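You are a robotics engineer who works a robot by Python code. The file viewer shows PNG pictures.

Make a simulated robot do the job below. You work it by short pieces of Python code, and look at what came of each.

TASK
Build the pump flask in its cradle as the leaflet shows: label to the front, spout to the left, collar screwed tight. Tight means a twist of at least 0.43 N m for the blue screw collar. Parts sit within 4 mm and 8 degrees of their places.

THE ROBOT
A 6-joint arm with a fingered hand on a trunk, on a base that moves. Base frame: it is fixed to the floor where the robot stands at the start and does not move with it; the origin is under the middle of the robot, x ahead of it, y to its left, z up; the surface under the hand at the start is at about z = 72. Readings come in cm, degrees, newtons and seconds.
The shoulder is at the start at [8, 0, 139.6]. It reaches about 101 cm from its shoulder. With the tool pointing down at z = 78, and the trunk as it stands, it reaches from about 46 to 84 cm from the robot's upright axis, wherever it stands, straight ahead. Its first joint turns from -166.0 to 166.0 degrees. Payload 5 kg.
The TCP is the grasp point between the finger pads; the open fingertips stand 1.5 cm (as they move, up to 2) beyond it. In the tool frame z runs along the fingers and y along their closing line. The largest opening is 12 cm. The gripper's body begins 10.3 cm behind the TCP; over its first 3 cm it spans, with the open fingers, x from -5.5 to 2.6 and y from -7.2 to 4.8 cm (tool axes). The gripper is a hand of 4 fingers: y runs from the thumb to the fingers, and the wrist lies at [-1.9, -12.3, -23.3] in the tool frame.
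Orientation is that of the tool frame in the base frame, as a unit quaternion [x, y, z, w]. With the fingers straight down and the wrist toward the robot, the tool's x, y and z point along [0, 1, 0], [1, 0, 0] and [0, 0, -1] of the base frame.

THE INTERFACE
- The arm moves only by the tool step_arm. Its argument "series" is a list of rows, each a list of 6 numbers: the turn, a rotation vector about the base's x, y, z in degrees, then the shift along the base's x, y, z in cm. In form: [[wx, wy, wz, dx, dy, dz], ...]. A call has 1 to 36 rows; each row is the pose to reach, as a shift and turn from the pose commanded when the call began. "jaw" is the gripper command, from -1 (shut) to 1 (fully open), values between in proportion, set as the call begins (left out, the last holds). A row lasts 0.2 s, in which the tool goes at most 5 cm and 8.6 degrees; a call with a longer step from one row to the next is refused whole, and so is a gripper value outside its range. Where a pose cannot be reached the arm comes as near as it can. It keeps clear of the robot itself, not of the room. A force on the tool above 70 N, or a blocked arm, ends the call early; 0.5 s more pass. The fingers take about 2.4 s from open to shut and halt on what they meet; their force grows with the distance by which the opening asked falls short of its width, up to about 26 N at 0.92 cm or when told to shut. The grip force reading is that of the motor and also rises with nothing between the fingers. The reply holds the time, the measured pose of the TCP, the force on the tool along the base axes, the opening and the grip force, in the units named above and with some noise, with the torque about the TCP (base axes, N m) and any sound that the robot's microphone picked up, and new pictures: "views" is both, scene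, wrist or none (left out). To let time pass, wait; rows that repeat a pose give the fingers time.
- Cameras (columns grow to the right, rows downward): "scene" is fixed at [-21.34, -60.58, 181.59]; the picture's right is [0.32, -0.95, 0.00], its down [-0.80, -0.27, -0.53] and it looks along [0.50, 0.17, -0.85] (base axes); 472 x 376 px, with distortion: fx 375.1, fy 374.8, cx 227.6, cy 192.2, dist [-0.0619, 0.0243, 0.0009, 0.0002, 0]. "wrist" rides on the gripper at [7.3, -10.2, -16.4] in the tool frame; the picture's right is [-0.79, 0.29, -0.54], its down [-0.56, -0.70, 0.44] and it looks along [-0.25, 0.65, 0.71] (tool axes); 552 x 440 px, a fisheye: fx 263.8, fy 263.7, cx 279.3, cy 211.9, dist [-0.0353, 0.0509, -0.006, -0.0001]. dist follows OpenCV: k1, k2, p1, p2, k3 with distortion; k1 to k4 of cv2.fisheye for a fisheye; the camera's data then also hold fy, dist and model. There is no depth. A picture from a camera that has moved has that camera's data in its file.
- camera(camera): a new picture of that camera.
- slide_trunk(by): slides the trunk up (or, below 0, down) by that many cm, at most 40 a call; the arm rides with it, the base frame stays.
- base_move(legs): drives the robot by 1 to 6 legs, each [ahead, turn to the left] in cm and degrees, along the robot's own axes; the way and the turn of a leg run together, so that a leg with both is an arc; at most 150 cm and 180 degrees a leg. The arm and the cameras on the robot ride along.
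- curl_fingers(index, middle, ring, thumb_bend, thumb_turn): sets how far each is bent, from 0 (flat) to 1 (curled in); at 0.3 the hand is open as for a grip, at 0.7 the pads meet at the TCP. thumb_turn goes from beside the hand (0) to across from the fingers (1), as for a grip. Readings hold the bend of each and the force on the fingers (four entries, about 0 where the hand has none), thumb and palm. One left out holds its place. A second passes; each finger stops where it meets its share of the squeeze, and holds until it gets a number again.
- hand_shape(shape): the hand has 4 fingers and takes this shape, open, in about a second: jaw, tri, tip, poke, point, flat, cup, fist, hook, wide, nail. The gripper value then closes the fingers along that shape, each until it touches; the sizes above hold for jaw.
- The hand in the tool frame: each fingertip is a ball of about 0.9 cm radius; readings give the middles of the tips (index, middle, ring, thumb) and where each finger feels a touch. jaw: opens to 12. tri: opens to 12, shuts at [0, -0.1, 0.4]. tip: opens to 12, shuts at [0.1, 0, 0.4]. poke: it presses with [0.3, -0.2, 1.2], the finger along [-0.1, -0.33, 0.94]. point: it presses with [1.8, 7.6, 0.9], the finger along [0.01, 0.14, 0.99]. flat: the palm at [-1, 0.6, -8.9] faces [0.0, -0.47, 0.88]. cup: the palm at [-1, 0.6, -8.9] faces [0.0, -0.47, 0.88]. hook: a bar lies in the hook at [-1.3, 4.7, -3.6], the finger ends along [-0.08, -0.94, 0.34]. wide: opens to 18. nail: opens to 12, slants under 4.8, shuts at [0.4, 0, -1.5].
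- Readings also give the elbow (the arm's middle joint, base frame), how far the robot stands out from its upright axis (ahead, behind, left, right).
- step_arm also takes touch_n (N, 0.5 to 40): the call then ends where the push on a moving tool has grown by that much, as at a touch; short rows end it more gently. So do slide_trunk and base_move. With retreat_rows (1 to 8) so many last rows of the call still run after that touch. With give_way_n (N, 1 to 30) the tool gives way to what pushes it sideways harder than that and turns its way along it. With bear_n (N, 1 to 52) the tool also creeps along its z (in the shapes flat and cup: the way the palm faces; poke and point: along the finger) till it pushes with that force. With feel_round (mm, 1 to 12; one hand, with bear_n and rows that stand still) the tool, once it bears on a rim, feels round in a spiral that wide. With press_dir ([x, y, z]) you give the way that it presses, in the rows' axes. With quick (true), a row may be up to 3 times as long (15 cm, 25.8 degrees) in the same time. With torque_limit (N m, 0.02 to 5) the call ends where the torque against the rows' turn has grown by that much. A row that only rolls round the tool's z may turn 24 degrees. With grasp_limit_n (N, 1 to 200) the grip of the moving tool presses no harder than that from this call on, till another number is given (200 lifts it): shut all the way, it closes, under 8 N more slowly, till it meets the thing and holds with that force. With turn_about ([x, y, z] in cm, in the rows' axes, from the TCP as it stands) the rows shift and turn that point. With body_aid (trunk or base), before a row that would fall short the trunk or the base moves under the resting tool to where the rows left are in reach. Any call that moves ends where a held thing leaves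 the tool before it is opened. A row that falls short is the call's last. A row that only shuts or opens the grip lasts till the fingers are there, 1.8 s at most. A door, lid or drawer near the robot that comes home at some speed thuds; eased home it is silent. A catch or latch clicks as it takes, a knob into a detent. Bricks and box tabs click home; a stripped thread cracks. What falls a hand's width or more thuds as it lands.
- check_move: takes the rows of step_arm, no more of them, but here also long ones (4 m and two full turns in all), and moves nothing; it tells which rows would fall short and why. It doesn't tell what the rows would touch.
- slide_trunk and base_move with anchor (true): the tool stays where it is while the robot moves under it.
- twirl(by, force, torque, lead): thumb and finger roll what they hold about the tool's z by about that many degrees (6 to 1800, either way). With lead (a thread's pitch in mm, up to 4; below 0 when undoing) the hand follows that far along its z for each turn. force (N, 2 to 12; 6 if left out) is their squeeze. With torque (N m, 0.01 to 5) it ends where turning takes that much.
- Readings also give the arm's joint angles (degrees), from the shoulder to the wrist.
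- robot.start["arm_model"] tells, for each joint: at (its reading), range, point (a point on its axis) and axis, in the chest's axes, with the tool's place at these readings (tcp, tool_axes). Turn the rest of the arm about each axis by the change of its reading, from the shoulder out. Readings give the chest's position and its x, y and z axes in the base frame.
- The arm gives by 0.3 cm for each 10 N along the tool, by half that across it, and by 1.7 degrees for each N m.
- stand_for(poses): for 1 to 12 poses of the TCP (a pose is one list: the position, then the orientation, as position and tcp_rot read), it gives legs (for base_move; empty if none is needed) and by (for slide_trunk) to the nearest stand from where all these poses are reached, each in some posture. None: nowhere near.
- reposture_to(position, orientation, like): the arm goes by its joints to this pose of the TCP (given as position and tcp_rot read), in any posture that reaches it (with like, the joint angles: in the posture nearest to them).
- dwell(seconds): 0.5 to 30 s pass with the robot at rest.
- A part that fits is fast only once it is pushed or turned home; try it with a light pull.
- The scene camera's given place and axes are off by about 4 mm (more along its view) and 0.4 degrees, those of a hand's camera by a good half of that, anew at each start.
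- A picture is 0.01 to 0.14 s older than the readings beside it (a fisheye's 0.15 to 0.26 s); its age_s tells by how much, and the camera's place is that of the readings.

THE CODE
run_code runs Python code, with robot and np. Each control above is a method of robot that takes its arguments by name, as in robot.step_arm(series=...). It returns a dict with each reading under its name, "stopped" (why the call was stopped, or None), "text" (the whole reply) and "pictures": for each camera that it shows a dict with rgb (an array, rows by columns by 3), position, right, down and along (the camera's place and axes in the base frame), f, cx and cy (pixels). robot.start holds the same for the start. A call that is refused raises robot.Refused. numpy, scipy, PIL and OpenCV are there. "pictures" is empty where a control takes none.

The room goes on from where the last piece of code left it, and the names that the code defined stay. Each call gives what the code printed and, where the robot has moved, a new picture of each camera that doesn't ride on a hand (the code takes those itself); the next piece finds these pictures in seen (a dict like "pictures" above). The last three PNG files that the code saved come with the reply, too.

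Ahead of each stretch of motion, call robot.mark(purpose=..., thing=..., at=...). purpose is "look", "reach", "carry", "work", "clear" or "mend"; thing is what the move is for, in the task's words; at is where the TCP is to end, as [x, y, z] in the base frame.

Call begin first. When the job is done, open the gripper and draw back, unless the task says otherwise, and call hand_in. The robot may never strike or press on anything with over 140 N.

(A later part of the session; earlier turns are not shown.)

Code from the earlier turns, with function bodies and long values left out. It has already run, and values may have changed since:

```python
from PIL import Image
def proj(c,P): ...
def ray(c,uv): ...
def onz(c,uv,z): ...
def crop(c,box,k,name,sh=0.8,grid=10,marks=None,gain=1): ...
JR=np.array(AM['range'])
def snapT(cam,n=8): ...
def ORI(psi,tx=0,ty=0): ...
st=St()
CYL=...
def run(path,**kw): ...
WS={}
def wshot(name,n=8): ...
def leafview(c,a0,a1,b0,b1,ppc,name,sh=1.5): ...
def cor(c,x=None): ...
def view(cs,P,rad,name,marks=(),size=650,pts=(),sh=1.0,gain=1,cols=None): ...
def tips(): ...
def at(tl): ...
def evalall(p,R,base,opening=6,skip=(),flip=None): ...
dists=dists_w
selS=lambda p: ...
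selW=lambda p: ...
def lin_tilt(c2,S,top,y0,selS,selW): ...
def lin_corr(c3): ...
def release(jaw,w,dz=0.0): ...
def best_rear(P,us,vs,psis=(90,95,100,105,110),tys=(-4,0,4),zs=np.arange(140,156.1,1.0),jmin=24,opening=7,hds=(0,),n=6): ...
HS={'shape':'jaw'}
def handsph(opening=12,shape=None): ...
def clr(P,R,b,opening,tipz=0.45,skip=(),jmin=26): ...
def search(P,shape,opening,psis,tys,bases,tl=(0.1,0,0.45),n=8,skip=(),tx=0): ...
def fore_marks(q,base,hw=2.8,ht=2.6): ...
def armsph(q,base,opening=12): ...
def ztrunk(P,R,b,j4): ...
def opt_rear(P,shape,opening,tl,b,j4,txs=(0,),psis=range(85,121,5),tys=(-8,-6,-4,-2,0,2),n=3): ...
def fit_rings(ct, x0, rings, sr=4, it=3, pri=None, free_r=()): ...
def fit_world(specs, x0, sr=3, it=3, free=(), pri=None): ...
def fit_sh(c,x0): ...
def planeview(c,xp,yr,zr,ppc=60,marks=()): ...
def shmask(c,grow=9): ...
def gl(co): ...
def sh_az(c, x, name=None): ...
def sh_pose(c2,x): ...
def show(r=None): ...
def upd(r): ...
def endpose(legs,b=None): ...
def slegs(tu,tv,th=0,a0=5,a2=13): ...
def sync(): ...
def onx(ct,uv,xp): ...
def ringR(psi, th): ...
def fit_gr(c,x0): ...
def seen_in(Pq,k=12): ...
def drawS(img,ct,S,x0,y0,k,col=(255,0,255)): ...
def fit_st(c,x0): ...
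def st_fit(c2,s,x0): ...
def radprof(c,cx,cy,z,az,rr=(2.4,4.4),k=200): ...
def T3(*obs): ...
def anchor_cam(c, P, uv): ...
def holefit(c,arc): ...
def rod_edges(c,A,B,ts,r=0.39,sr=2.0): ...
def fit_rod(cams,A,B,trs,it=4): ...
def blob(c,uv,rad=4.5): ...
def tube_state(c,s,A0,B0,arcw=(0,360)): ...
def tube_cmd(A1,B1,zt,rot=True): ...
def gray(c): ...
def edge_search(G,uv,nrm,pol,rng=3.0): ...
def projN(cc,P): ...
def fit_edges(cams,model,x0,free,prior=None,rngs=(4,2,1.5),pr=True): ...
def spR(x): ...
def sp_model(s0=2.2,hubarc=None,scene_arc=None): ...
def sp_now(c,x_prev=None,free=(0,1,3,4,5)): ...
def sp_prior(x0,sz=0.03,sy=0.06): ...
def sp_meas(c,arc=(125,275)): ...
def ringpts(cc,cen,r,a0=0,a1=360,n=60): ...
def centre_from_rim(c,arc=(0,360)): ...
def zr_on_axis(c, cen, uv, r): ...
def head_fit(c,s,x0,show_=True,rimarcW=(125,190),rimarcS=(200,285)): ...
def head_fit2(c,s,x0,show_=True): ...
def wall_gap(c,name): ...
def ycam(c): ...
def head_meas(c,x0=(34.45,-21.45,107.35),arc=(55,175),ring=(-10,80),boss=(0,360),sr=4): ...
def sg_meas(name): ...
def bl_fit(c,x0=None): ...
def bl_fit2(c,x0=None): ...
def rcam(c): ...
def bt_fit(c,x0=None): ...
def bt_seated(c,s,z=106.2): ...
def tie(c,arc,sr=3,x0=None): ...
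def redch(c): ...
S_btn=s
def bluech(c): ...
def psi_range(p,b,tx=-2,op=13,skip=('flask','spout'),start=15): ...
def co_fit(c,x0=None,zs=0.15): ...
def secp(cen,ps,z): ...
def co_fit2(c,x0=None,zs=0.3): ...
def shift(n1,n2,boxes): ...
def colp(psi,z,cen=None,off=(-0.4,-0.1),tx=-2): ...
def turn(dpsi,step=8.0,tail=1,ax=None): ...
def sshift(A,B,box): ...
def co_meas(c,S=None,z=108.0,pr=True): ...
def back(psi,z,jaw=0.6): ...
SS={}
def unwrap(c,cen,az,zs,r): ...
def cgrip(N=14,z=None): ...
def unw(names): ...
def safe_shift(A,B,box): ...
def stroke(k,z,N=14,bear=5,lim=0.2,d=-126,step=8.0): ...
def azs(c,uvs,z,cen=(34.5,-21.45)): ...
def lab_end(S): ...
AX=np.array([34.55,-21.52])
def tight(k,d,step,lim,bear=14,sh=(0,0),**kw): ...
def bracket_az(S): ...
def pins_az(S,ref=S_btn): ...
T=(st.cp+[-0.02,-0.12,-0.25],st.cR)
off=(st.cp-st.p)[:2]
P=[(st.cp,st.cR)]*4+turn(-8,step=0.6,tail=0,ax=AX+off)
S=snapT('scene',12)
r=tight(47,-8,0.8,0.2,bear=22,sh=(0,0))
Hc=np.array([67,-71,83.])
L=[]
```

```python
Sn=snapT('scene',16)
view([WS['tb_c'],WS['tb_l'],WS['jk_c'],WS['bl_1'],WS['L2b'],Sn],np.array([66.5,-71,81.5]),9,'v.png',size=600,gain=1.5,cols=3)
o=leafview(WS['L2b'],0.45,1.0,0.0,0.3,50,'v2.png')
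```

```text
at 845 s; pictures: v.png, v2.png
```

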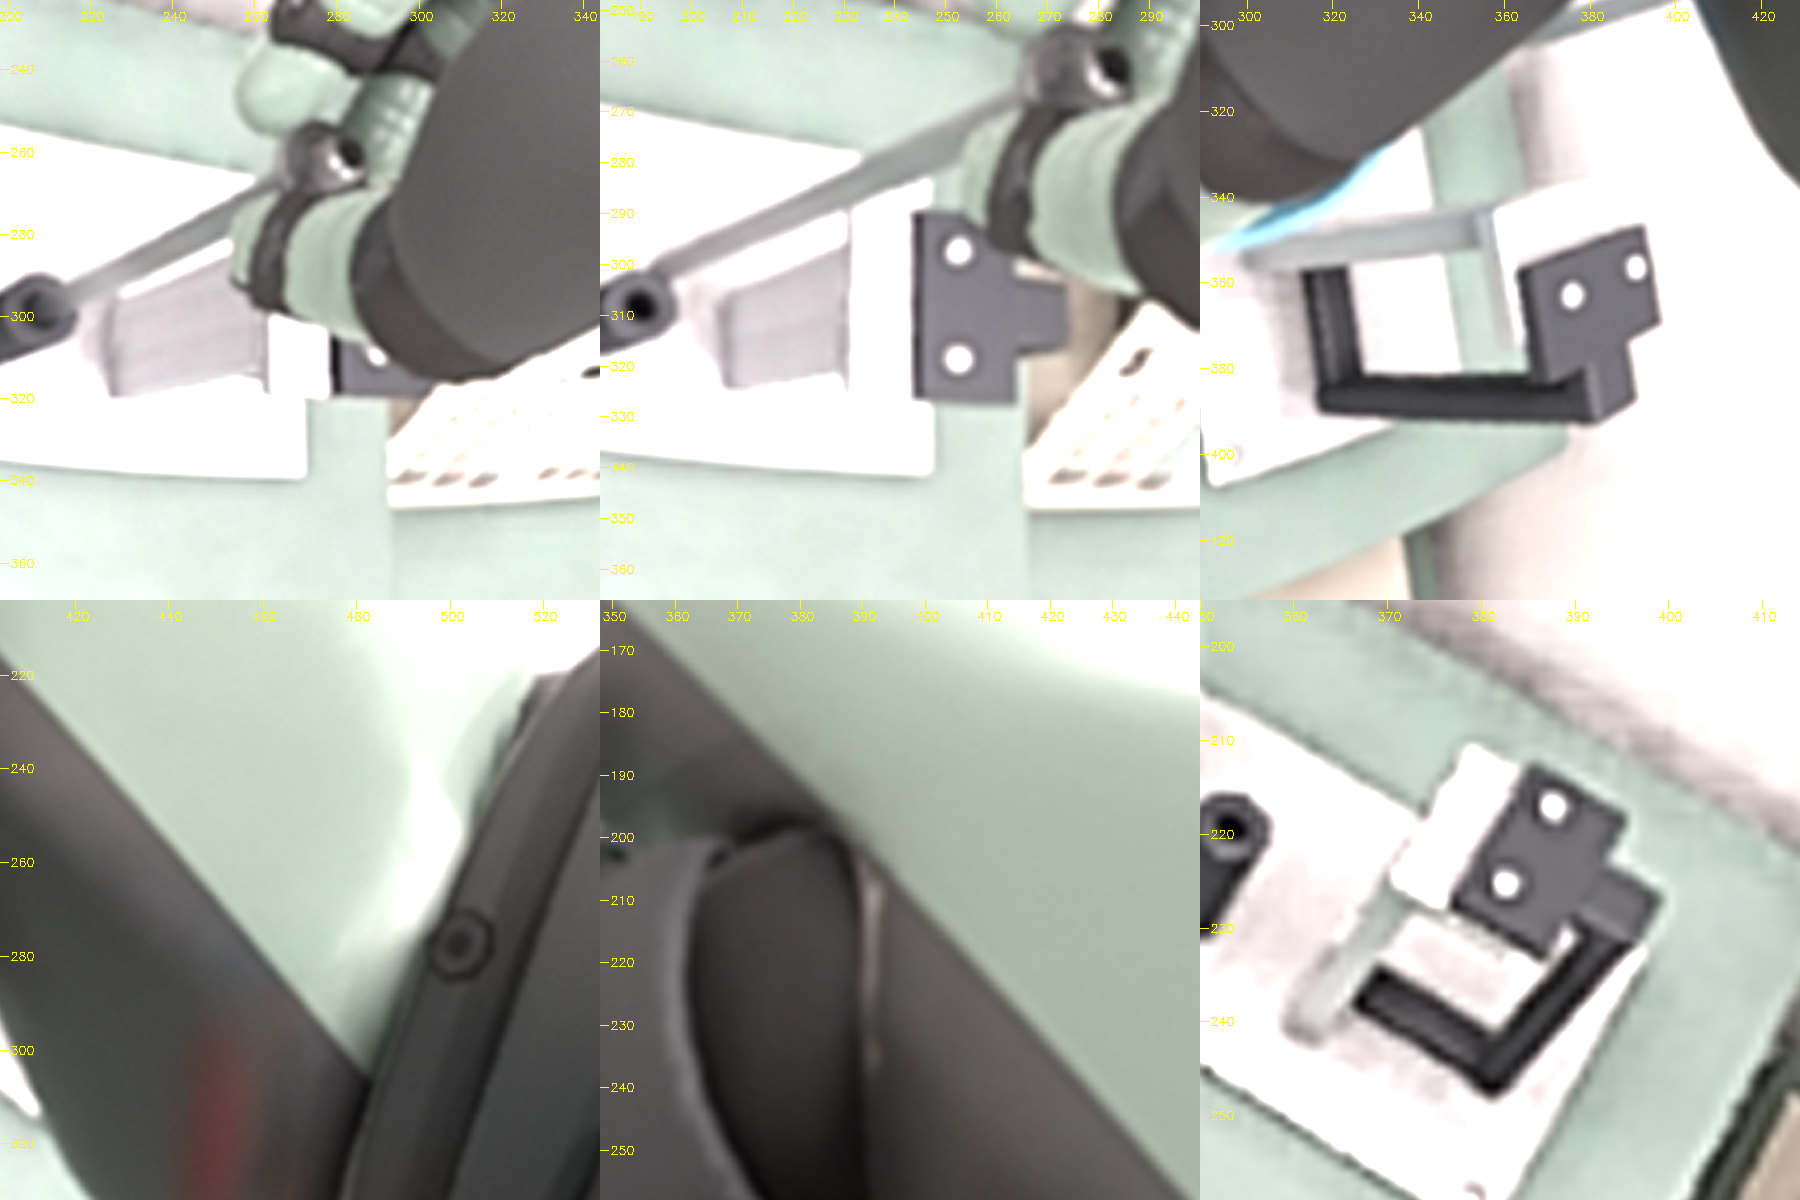

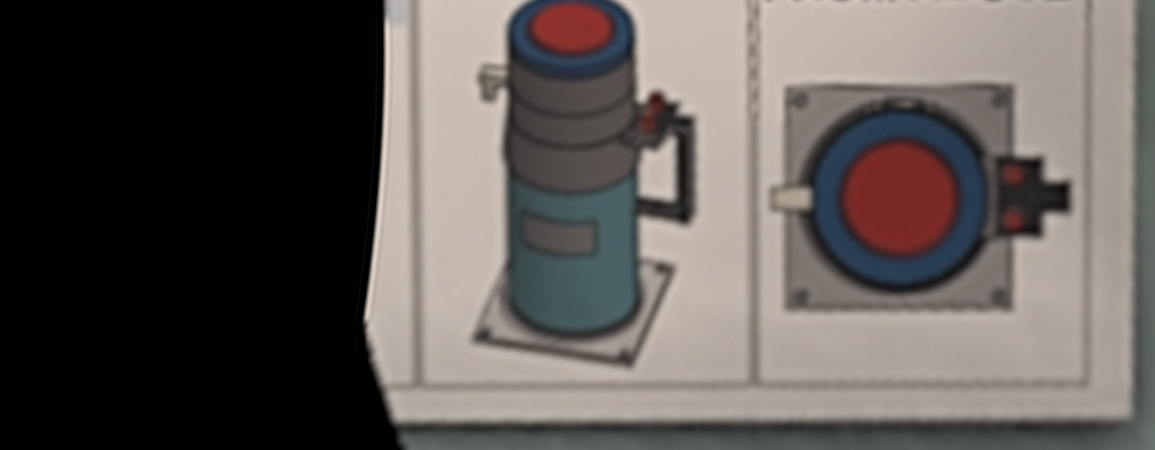

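```python
view([WS['tb_l'],WS['jk_c'],WS['jk_h'],Sn],np.array([66.5,-72,83]),6.5,'v.png',size=850,gain=1.3,cols=2)
```

```text
(*obs)
at 845 s; pictures: v.png
```

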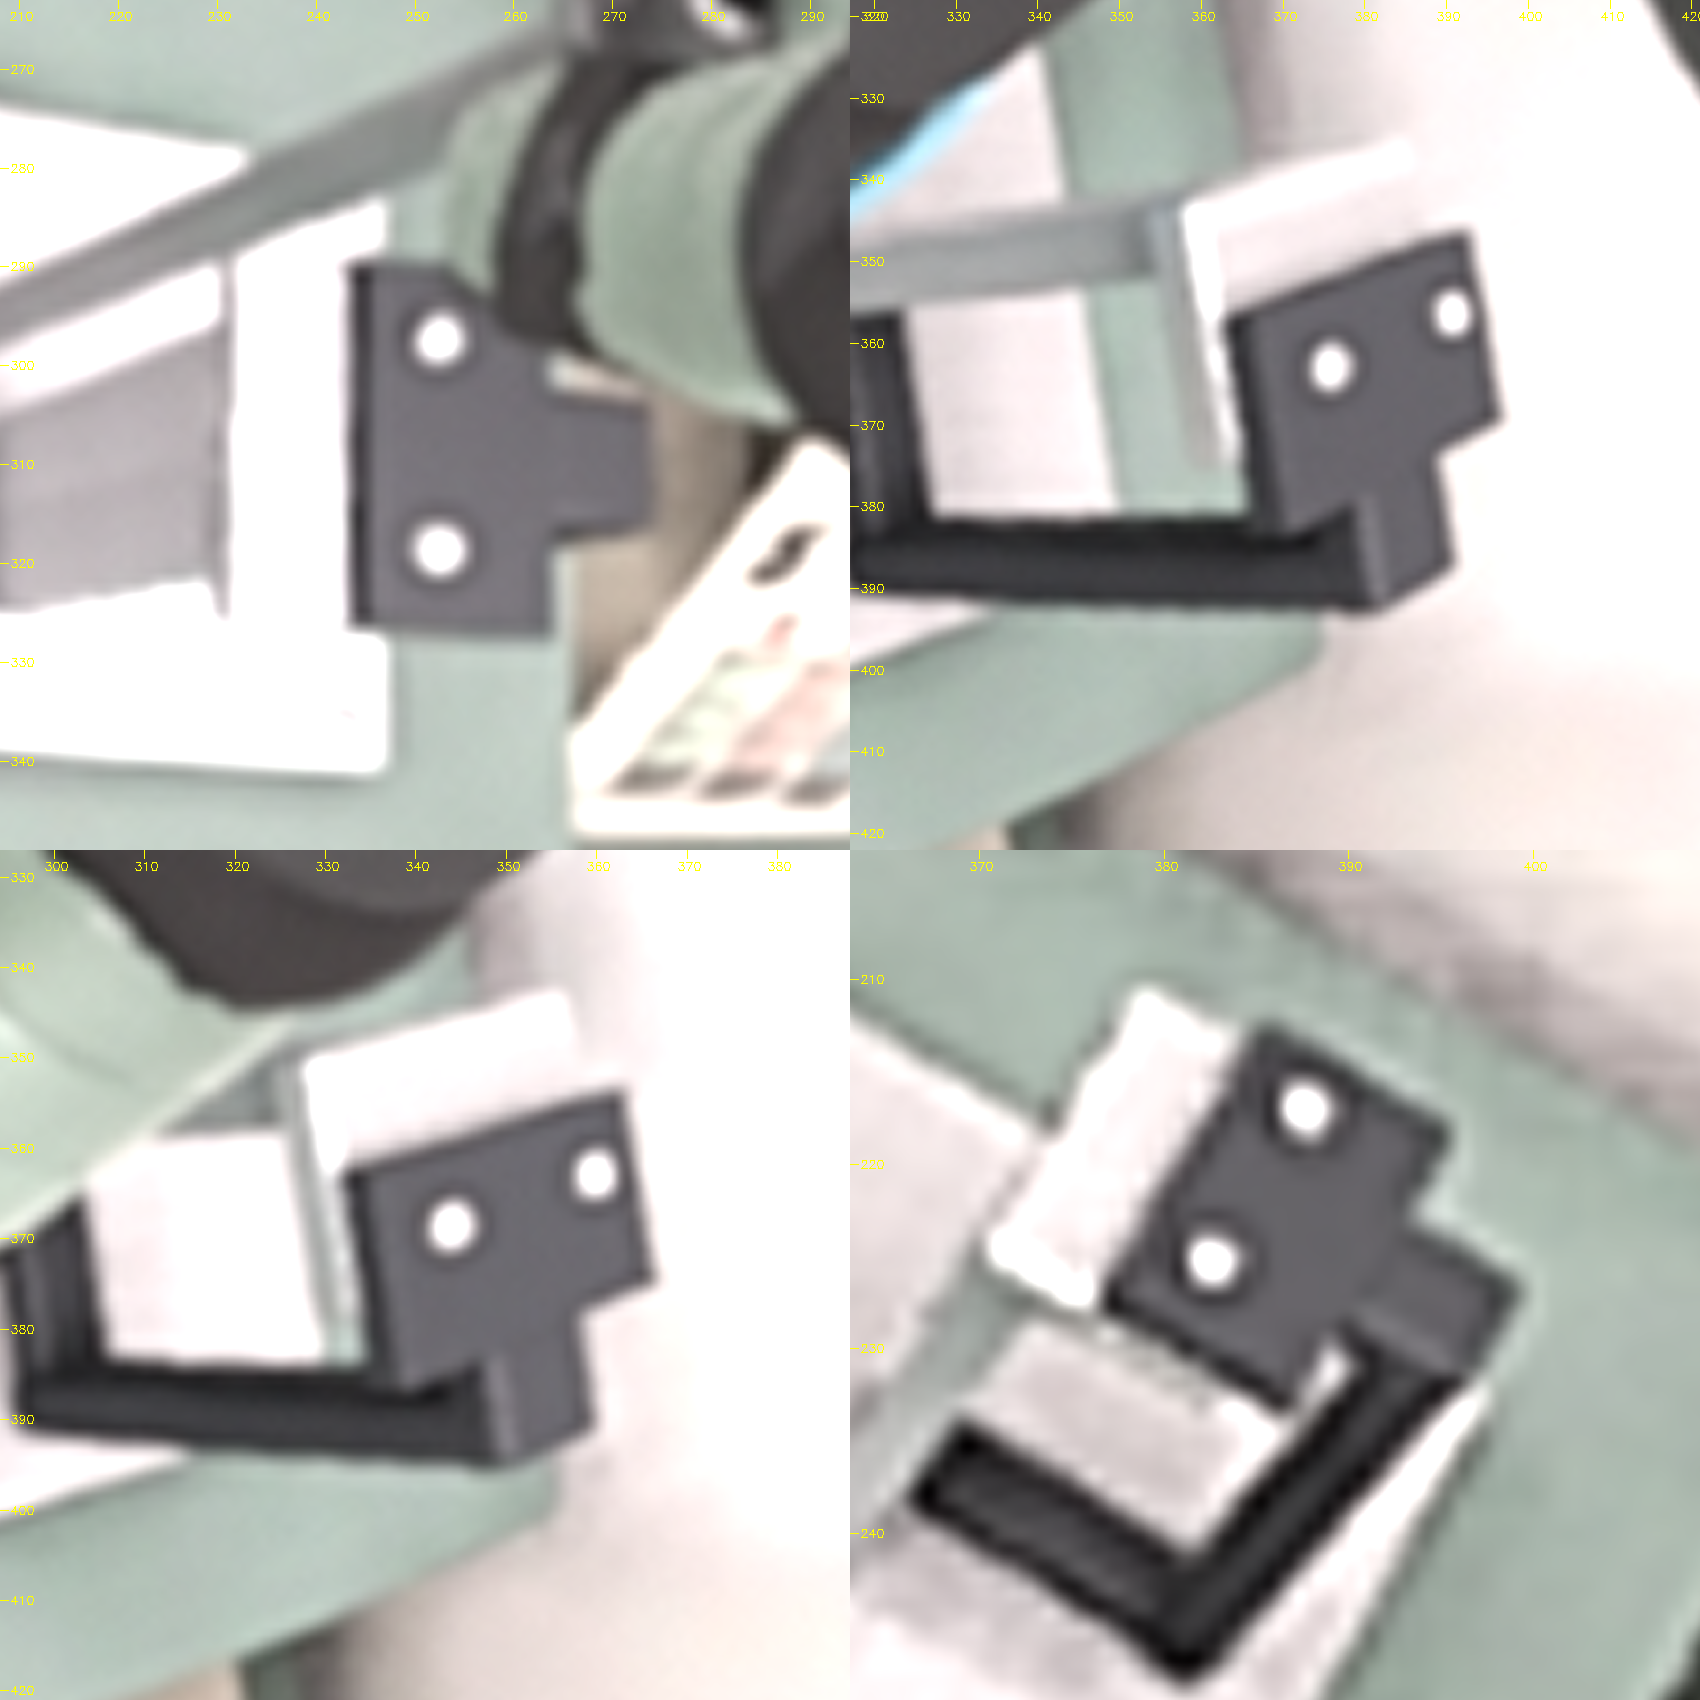

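```python
A_,B_,C_=WS['tb_l'],WS['jk_c'],WS['jk_h']
obs={'pinN':[(A_,(252.4,318.6)),(B_,(375.8,362.9)),(C_,(343.9,368.5)),(Sn,(382.6,225.3))],
'pinF':[(A_,(252.4,297.3)),(B_,(390.7,356.4)),(C_,(359.8,362.9)),(Sn,(387.6,217.0))],
'NL':[(A_,(245.6,327.0)),(B_,(365.6,356.4)),(C_,(334.4,362.4)),(Sn,(377.4,226.0))],
'FL':[(A_,(245.6,289.8)),(B_,(392.9,346.0)),(C_,(363.1,353.1)),(Sn,(385.5,212.1))],
'NR':[(A_,(263.9,327.6)),(B_,(370.6,383.2)),(C_,(338.6,386.5)),(Sn,(387.4,232.5))],
'FR':[(B_,(397.0,369.5)),(C_,(366.7,374.6)),(Sn,(395.8,218.2))],
'armN':[(A_,(274,317)),(B_,(382.4,392.3)),(C_,(350.4,395.4)),(Sn,(396.6,231.4))],
'armF':[(A_,(273.8,303.8)),(B_,(391.6,387.3)),(C_,(360.1,391.5)),(Sn,(399.6,226.7))]}
HP={}
for k,o in obs.items(): print(k,end=' '); HP[k]=T3(*o)
view([WS['jk_c'],Sn,WS['co_18'],WS['vl_0']],np.array([66.5,-72,80]),8,'v.png',size=850,gain=1.8,cols=2)
```

```text
pinN [ 63.96 -70.58  86.19] [0.1, 0.19, 0.58, 0.37]
pinF [ 67.38 -70.59  86.18] [0.09, 0.16, 0.5, 0.3]
NL [ 62.65 -69.44  86.03] [0.77, 1.17, 1.03, 1.11]
FL [ 68.49 -69.38  86.17] [0.31, 0.33, 0.28, 0.38]
NR [ 62.69 -72.76  85.97] [0.35, 0.74, 0.98, 0.82]
FR [ 68.66 -72.75  85.99] [0.35, 0.31, 0.32]
armN [ 64.56 -74.65  86.04] [0.58, 0.24, 0.86, 0.7]
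armF [ 66.76 -74.75  85.9 ] [0.35, 0.33, 0.81, 0.25]
at 845 s; pictures: v.png
```

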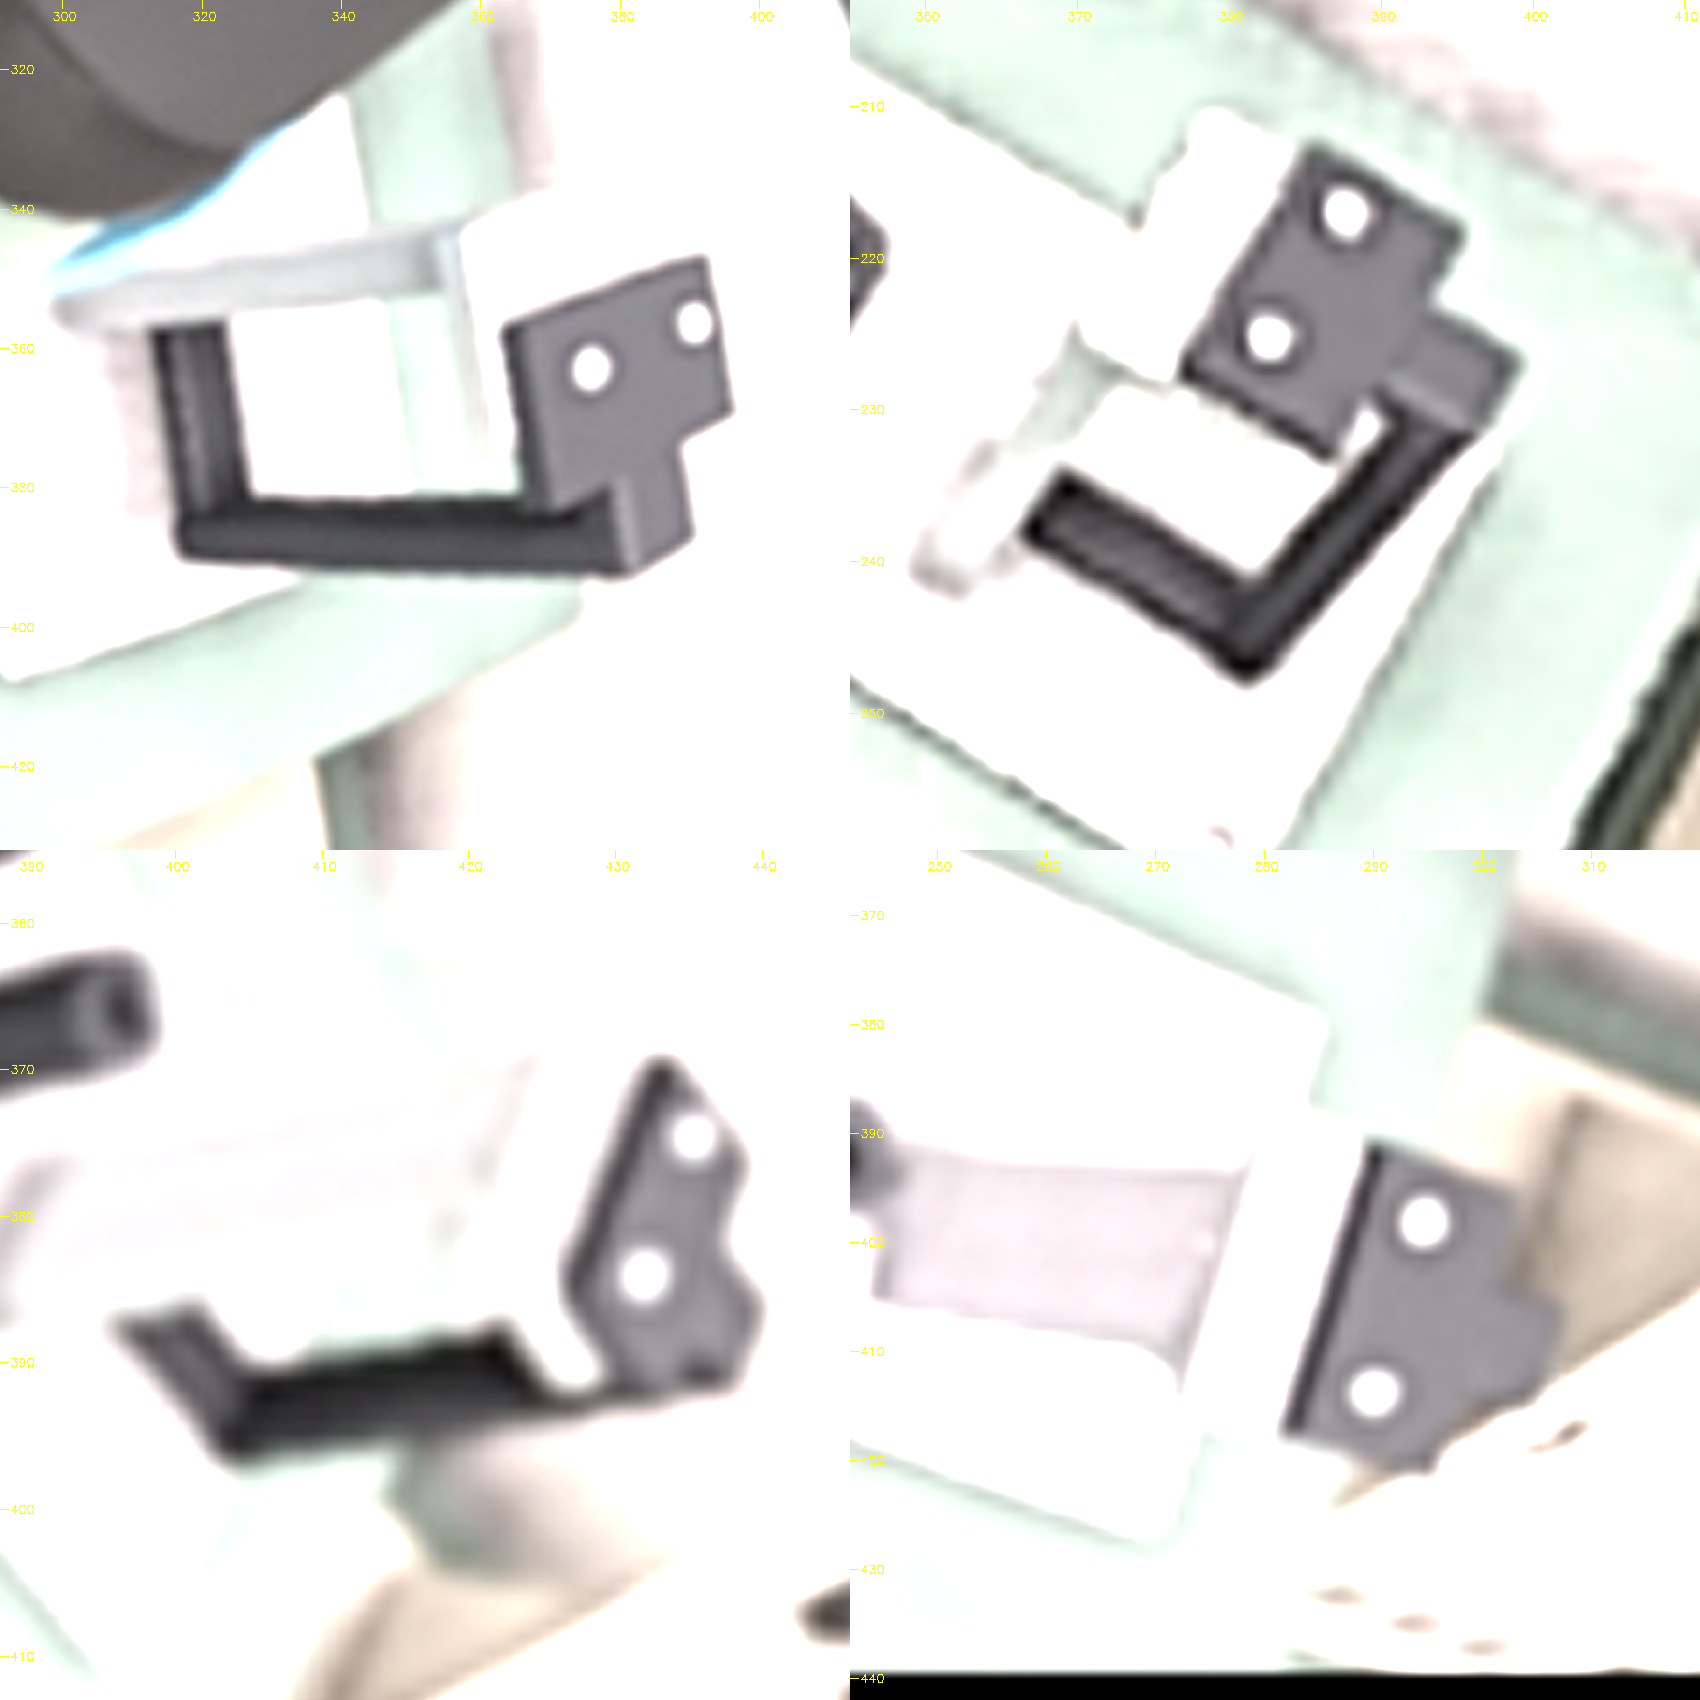

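```python
T3((B_,(316.6,389.7)),(Sn,(381.2,248.2))); T3((B_,(312.9,357.4)),(Sn,(366.2,238.2))); T3((B_,(324,355.8)),(Sn,(369,233.6))); T3((B_,(327,381.1)),(Sn,(381.2,240.8)))
def onu(c,uv,u):
    cc=cor(c); d=ray(cc,np.array(uv,float)); return cc['position']+d*(u-cc['position'][0])/d[0]
for c,uv,u in[(B_,(316.6,389.7),64.56),(Sn,(381.2,248.2),64.56),(B_,(312.9,357.4),64.56),(Sn,(366.2,238.2),64.56),(B_,(327,381.1),66.77),(Sn,(381.2,240.8),66.77),(B_,(363,356.8),62.65),(Sn,(376.4,227.8),62.65),(B_,(357.5,343),62.65),(B_,(354,343.5),62.65)]:
    print(onu(c,uv,u).round(2))
def boxpts(lo,hi,n=12):
    P=[]
    for ax in range(3):
        o=[i for i in range(3) if i!=ax]
        for s0 in(0,1):
            for s1 in(0,1):
                for t in np.linspace(0,1,n):
                    p=np.zeros(3); p[ax]=lo[ax]+(hi[ax]-lo[ax])*t; p[o[0]]=(lo,hi)[s0][o[0]]; p[o[1]]=(lo,hi)[s1][o[1]]; P.append(p)
    return np.array(P)
```

```text
[ 64.96 -74.51  73.55] [0.34, 0.18]
[ 65.47 -69.15  73.21] [0.27, 0.14]
[ 66.63 -69.13  74.57] [0.54, 0.29]
[ 66.88 -73.43  74.15] [0.87, 0.47]
[[ 64.56 -38.33 133.47]]
[[ 64.56   2.05 247.82]]
[[ 64.56 -38.33 133.47]]
[[ 64.56   2.05 247.82]]
[[ 66.77 -36.12 135.68]]
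[[ 66.77   4.26 250.03]]
[[ 62.65 -40.24 131.56]]
[[ 62.65   0.14 245.91]]
[[ 62.65 -40.24 131.56]]
[[ 62.65 -40.24 131.56]]
at 845 s; pictures: none, as the robot has not moved
```

```python
def onu(c,uv,u):
    cc=cor(c); d=ray(cc,np.array(uv,float)).reshape(3); return cc['position']+d*(u-cc['position'][0])/d[0]
for c,uv,u in[(B_,(316.6,389.7),64.56),(Sn,(381.2,248.2),64.56),(B_,(312.9,357.4),64.56),(Sn,(366.2,238.2),64.56),(B_,(327,381.1),66.77),(Sn,(381.2,240.8),66.77),(B_,(363,356.8),62.65),(Sn,(376.4,227.8),62.65),(B_,(357.5,343),62.65),(B_,(354,343.5),62.65)]:
    print(onu(c,uv,u).round(2))
# handle frame: origin between the holes on the plate's top; axes as the bench
H0=np.array([65.67,-70.58,86.08])
HB=[((-3,-2.17,-0.65),(3,1.2,0)),((-1.1,-4.1,-0.65),(1.1,-2.17,0)),((-1.0,-4.05,-12.5),(1.0,-2.85,-0.65)),((-1.0,-2.85,-12.5),(1.0,1.45,-11.6))]
HPTS=np.vstack([boxpts(lo,hi) for lo,hi in HB])
view([WS['jk_c'],Sn,WS['co_18'],WS['tb_l']],np.array([66,-72,80]),8,'v.png',size=850,gain=1.3,cols=2,marks=HPTS+H0)
```

```text
[ 64.56 -74.43  73.97]
[ 64.56 -74.4   74.26]
[ 64.56 -69.08  74.26]
[ 64.56 -69.04  74.71]
[ 66.77 -73.54  74.16]
[ 66.77 -73.29  74.46]
[ 62.65 -69.43  85.46]
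[ 62.65 -69.45  85.54]
[ 62.65 -67.61  84.99]
[ 62.65 -67.6   84.44]
at 845 s; pictures: v.png
```

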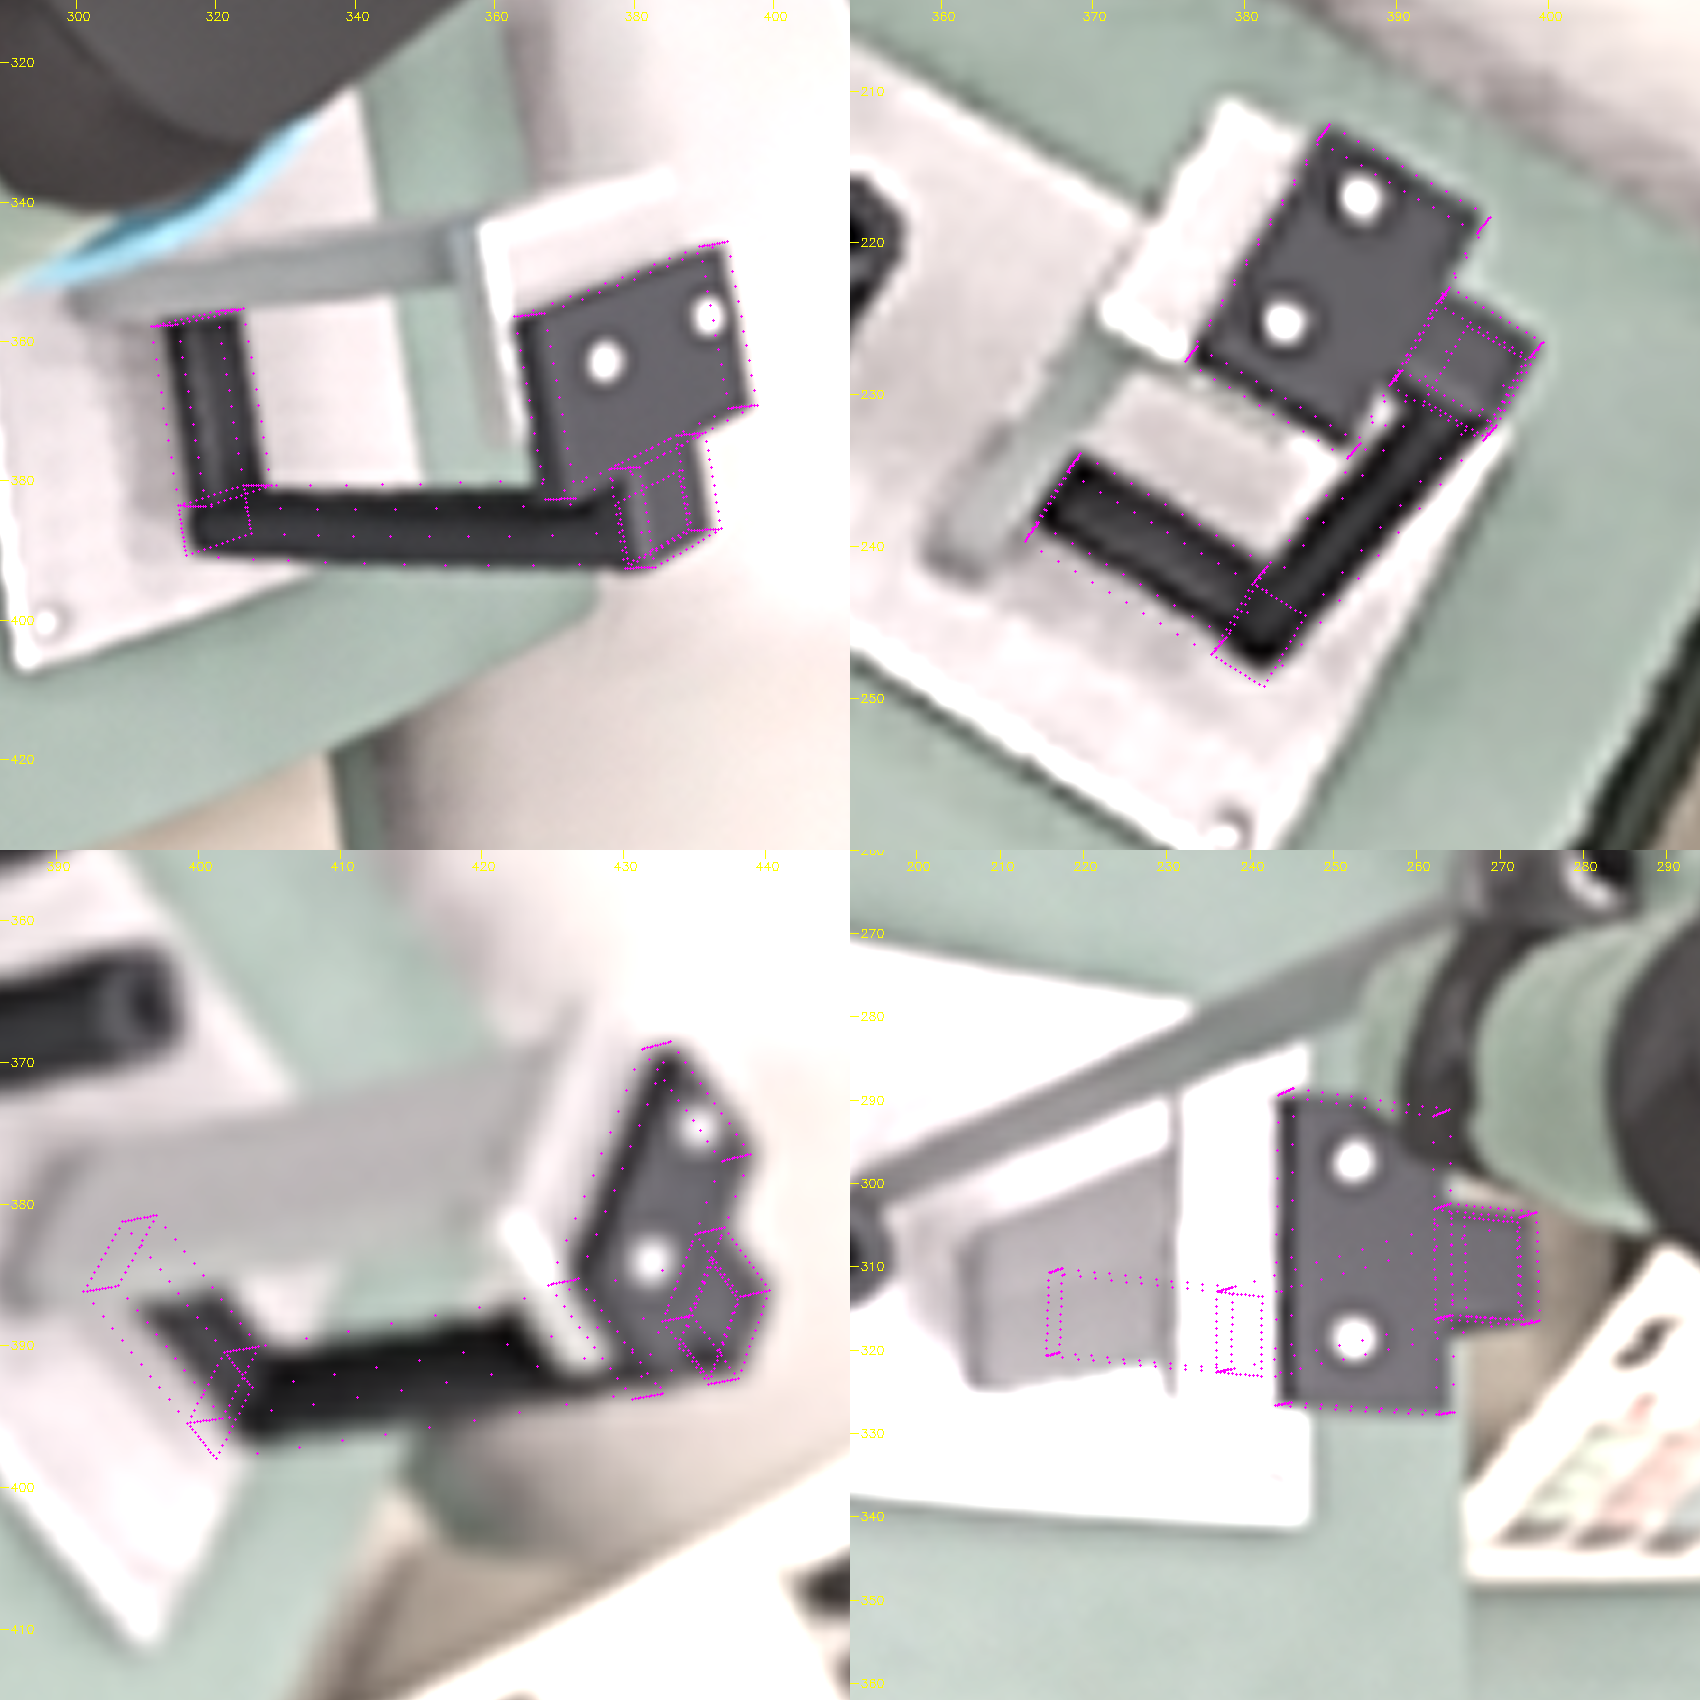

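```python
Image.fromarray(crop(cor(Sn),(340,180,472,376),6,None,grid=10)).save('v.png')
view([WS['co_18'],WS['tb_l']],np.array([66,-88,80]),22,'v2.png',size=800)
```

```text
at 845 s; pictures: v.png, v2.png
```

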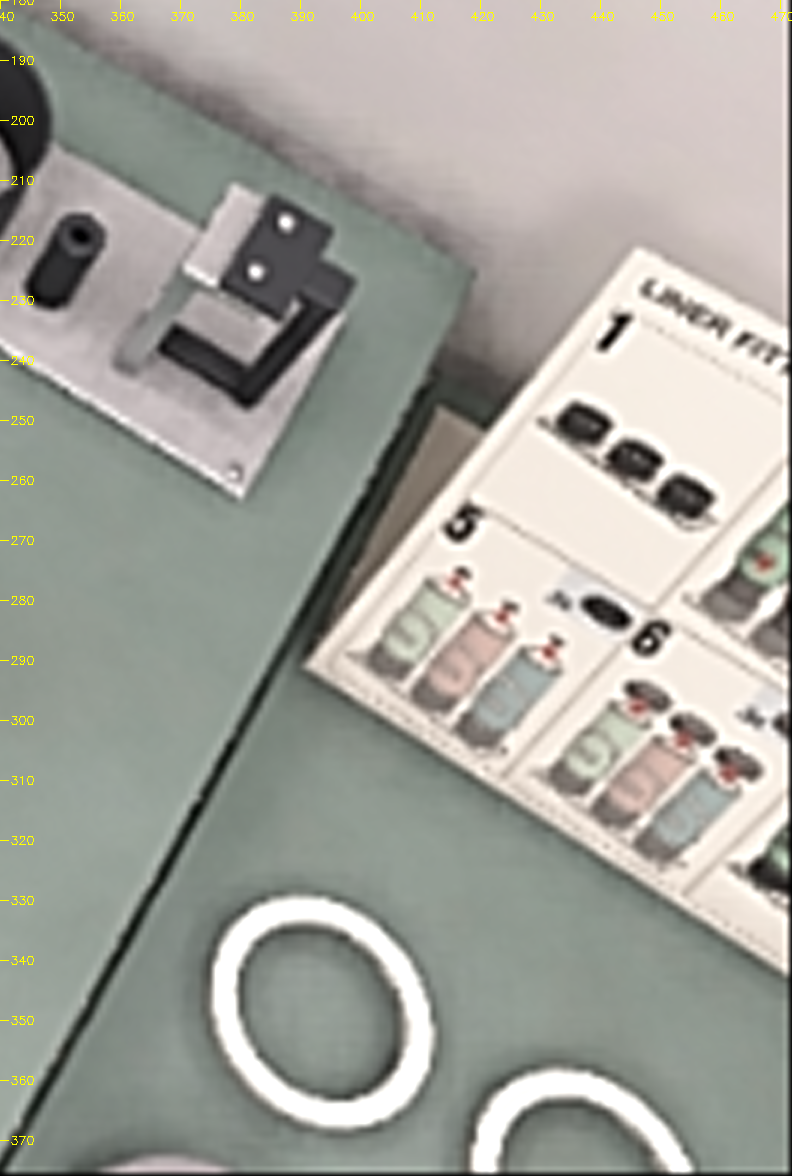

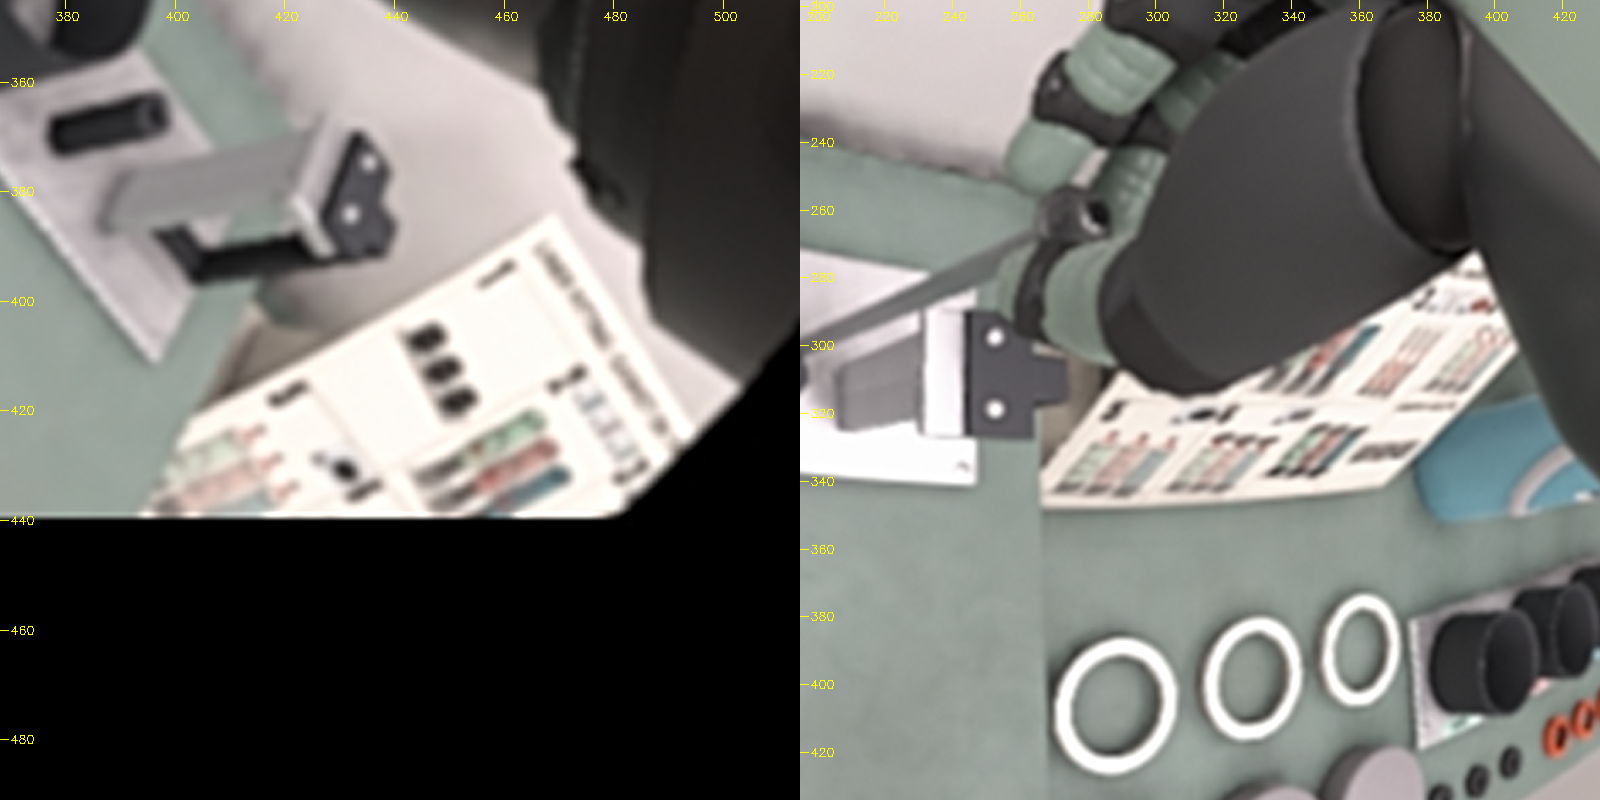

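```python
T3((Sn,(446,221)),(WS['co_18'],(469,384))); T3((Sn,(390.5,290.5)),(WS['tb_l'],(266,344.5)))
print(onz(cor(Sn),np.array((390.5,290.5)),72.3))
```

```text
[ 74.7  -84.44  88.72] [0.15, 0.15]
[ 60.07 -85.06  63.69] [3.34, 4.08]
[ 54.8  -82.81  72.3 ]
at 845 s; pictures: none, as the robot has not moved
```

```python
_dw=dists
def dists(Sp,skip=()):
    D=_dw(Sp,skip); P=Sp[:,:3]; r=Sp[:,3]
    a=np.array([60,63.5]);b=np.array([74.7,88.9]);ab=b-a;Q=P[:,[0,2]]
    t=np.clip((Q-a)@ab/(ab@ab),0,1);d2=np.linalg.norm(Q-a-t[:,None]*ab,axis=1); dv=np.maximum(P[:,1]+84.2,0)
    D['leaf2']=float((np.hypot(d2,dv)-r-0.3).min()); return D
CYL.pop('collar',None)
HS['shape']='tri'
GP=np.array([0,-3.45,-2.4])   # grip point on the bar in the handle frame
HF=np.array([34.5,-29.92,97.4])  # handle origin when seated on the flask
def hgrip(H,ty,gp=GP,off=(0,0.1,0.45)):
    R=ORI(0,0,ty); return H+gp-R@np.array(off),R
for ty in(20,35):
  for bu in(-17.5,-10,-3,4,14):
    for tz in(155.5,145,135):
        b=np.array([bu,-37,-1.3,tz]); o=[]
        for H in(H0,H0+[0,-5,6],HF+[0,-6,3],HF):
            p,R=hgrip(H,ty); L=evalall(p,R,b,3,('handle','bracket'))
            L=[l for l in L if l['q'][4]*l['q'][5]!=0 and l['q'][5]<0] or L
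            o.append('-' if not L else '%s a%.0f c%.0f j%d'%(L[0]['q'][[0,1,3,4,5,6]].astype(int).tolist(),L[0]['arm'],L[0]['col'],L[0]['jm']))
        print(ty,bu,tz,' | '.join([o[0],o[1][-12:],o[2][-12:],o[3]]))
print(st.q,JR)
```

```text
20 -17.5 155.5 - | - | ] a22 c6 j37 | [10, -8, 108, 25, -66, -7] a16 c6 j39
20 -17.5 145 - | - | ] a22 c6 j23 | [10, -5, 123, 23, -83, 0] a16 c6 j24
20 -17.5 135 - | - | 4] a21 c7 j7 | [10, 3, 134, 23, -100, 7] a16 c6 j13
20 -10 155.5 - | - | ] a22 c0 j28 | [13, -19, 117, 27, -66, -11] a16 c-2 j30
20 -10 145 - | - | ] a22 c3 j13 | [13, -16, 132, 25, -83, -3] a16 c0 j15
20 -10 135 - | - | 2] a21 c6 j3 | [13, -7, 144, 25, -102, 6] a16 c6 j3
20 -3 155.5 - | - |  a22 c-5 j22 | [18, -28, 123, 30, -66, -19] a16 c-6 j24
20 -3 145 - | - | ] a20 c-2 j6 | [18, -26, 140, 28, -82, -9] a16 c-6 j7
20 -3 135 [43, 50, 36, 40, -73, -45] a23 c8 j34 | ] a24 c8 j22 | - | -
20 4 155.5 - | - |  a19 c-3 j17 | [30, -38, 127, 36, -67, -32] a16 c-6 j20
20 4 145 [47, 43, 32, 43, -68, -56] a23 c8 j30 | ] a24 c8 j27 | ] a17 c-5 j1 | [30, -38, 145, 33, -82, -22] a16 c-6 j2
20 4 135 [47, 38, 58, 39, -84, -42] a19 c8 j31 | ] a21 c8 j27 | - | -
20 14 155.5 - | ] a24 c7 j18 | 75] a6 c6 j6 | [88, -47, 129, 38, -99, -82] a8 c6 j16
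20 14 145 [55, 28, 59, 41, -82, -54] a19 c7 j33 | ] a22 c7 j28 | - | -
20 14 135 [55, 28, 76, 41, -95, -43] a14 c7 j20 | ] a17 c7 j16 | - | -
35 -17.5 155.5 - | - | ] a25 c6 j36 | [19, -6, 101, 43, -69, -15] a19 c6 j46
35 -17.5 145 - | - | ] a25 c6 j24 | [19, -5, 117, 40, -82, -2] a19 c6 j30
35 -17.5 135 - | - | ] a22 c6 j11 | [19, 2, 128, 40, -96, 9] a19 c6 j19
35 -10 155.5 - | - | ] a25 c2 j32 | [24, -16, 109, 45, -72, -20] a19 c-0 j38
35 -10 145 - | - | ] a24 c4 j19 | [24, -14, 126, 42, -85, -7] a19 c1 j21
35 -10 135 - | - | 5] a21 c6 j6 | [24, -8, 138, 43, -99, 6] a19 c5 j9
35 -3 155.5 - | - |  a22 c-2 j26 | [32, -25, 115, 47, -76, -28] a19 c-5 j32
35 -3 145 - | - |  a21 c-0 j13 | [32, -24, 132, 46, -89, -14] a19 c-5 j15
35 -3 135 - | - | 1] a18 c4 j1 | [32, -17, 146, 47, -103, 0] a19 c-1 j1
35 4 155.5 - | - |  a16 c-2 j16 | [47, -32, 119, 49, -85, -40] a18 c-3 j28
35 4 145 - | - | ] a14 c-2 j4 | [47, -33, 137, 49, -96, -27] a17 c-3 j10
35 4 135 [50, 50, 30, 50, -83, -48] a21 c8 j28 | - | - | -
35 14 155.5 - | - | - | [88, -38, 121, 41, -112, -71] a5 c6 j3
35 14 145 [58, 42, 27, 49, -81, -60] a21 c7 j25 | ] a24 c7 j19 | - | -
35 14 135 [58, 35, 58, 49, -97, -42] a17 c7 j18 | ] a19 c7 j14 | - | -
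[-31.9   2.8   0.  119.8 -30.1 -94.8  43.3] [[-164.  164.]
 [ -66.  124.]
 [   0.    0.]
 [   2.  147.]
 [-164.  164.]
 [-115.  115.]
 [-172.  172.]]
at 845 s; pictures: none, as the robot has not moved
```

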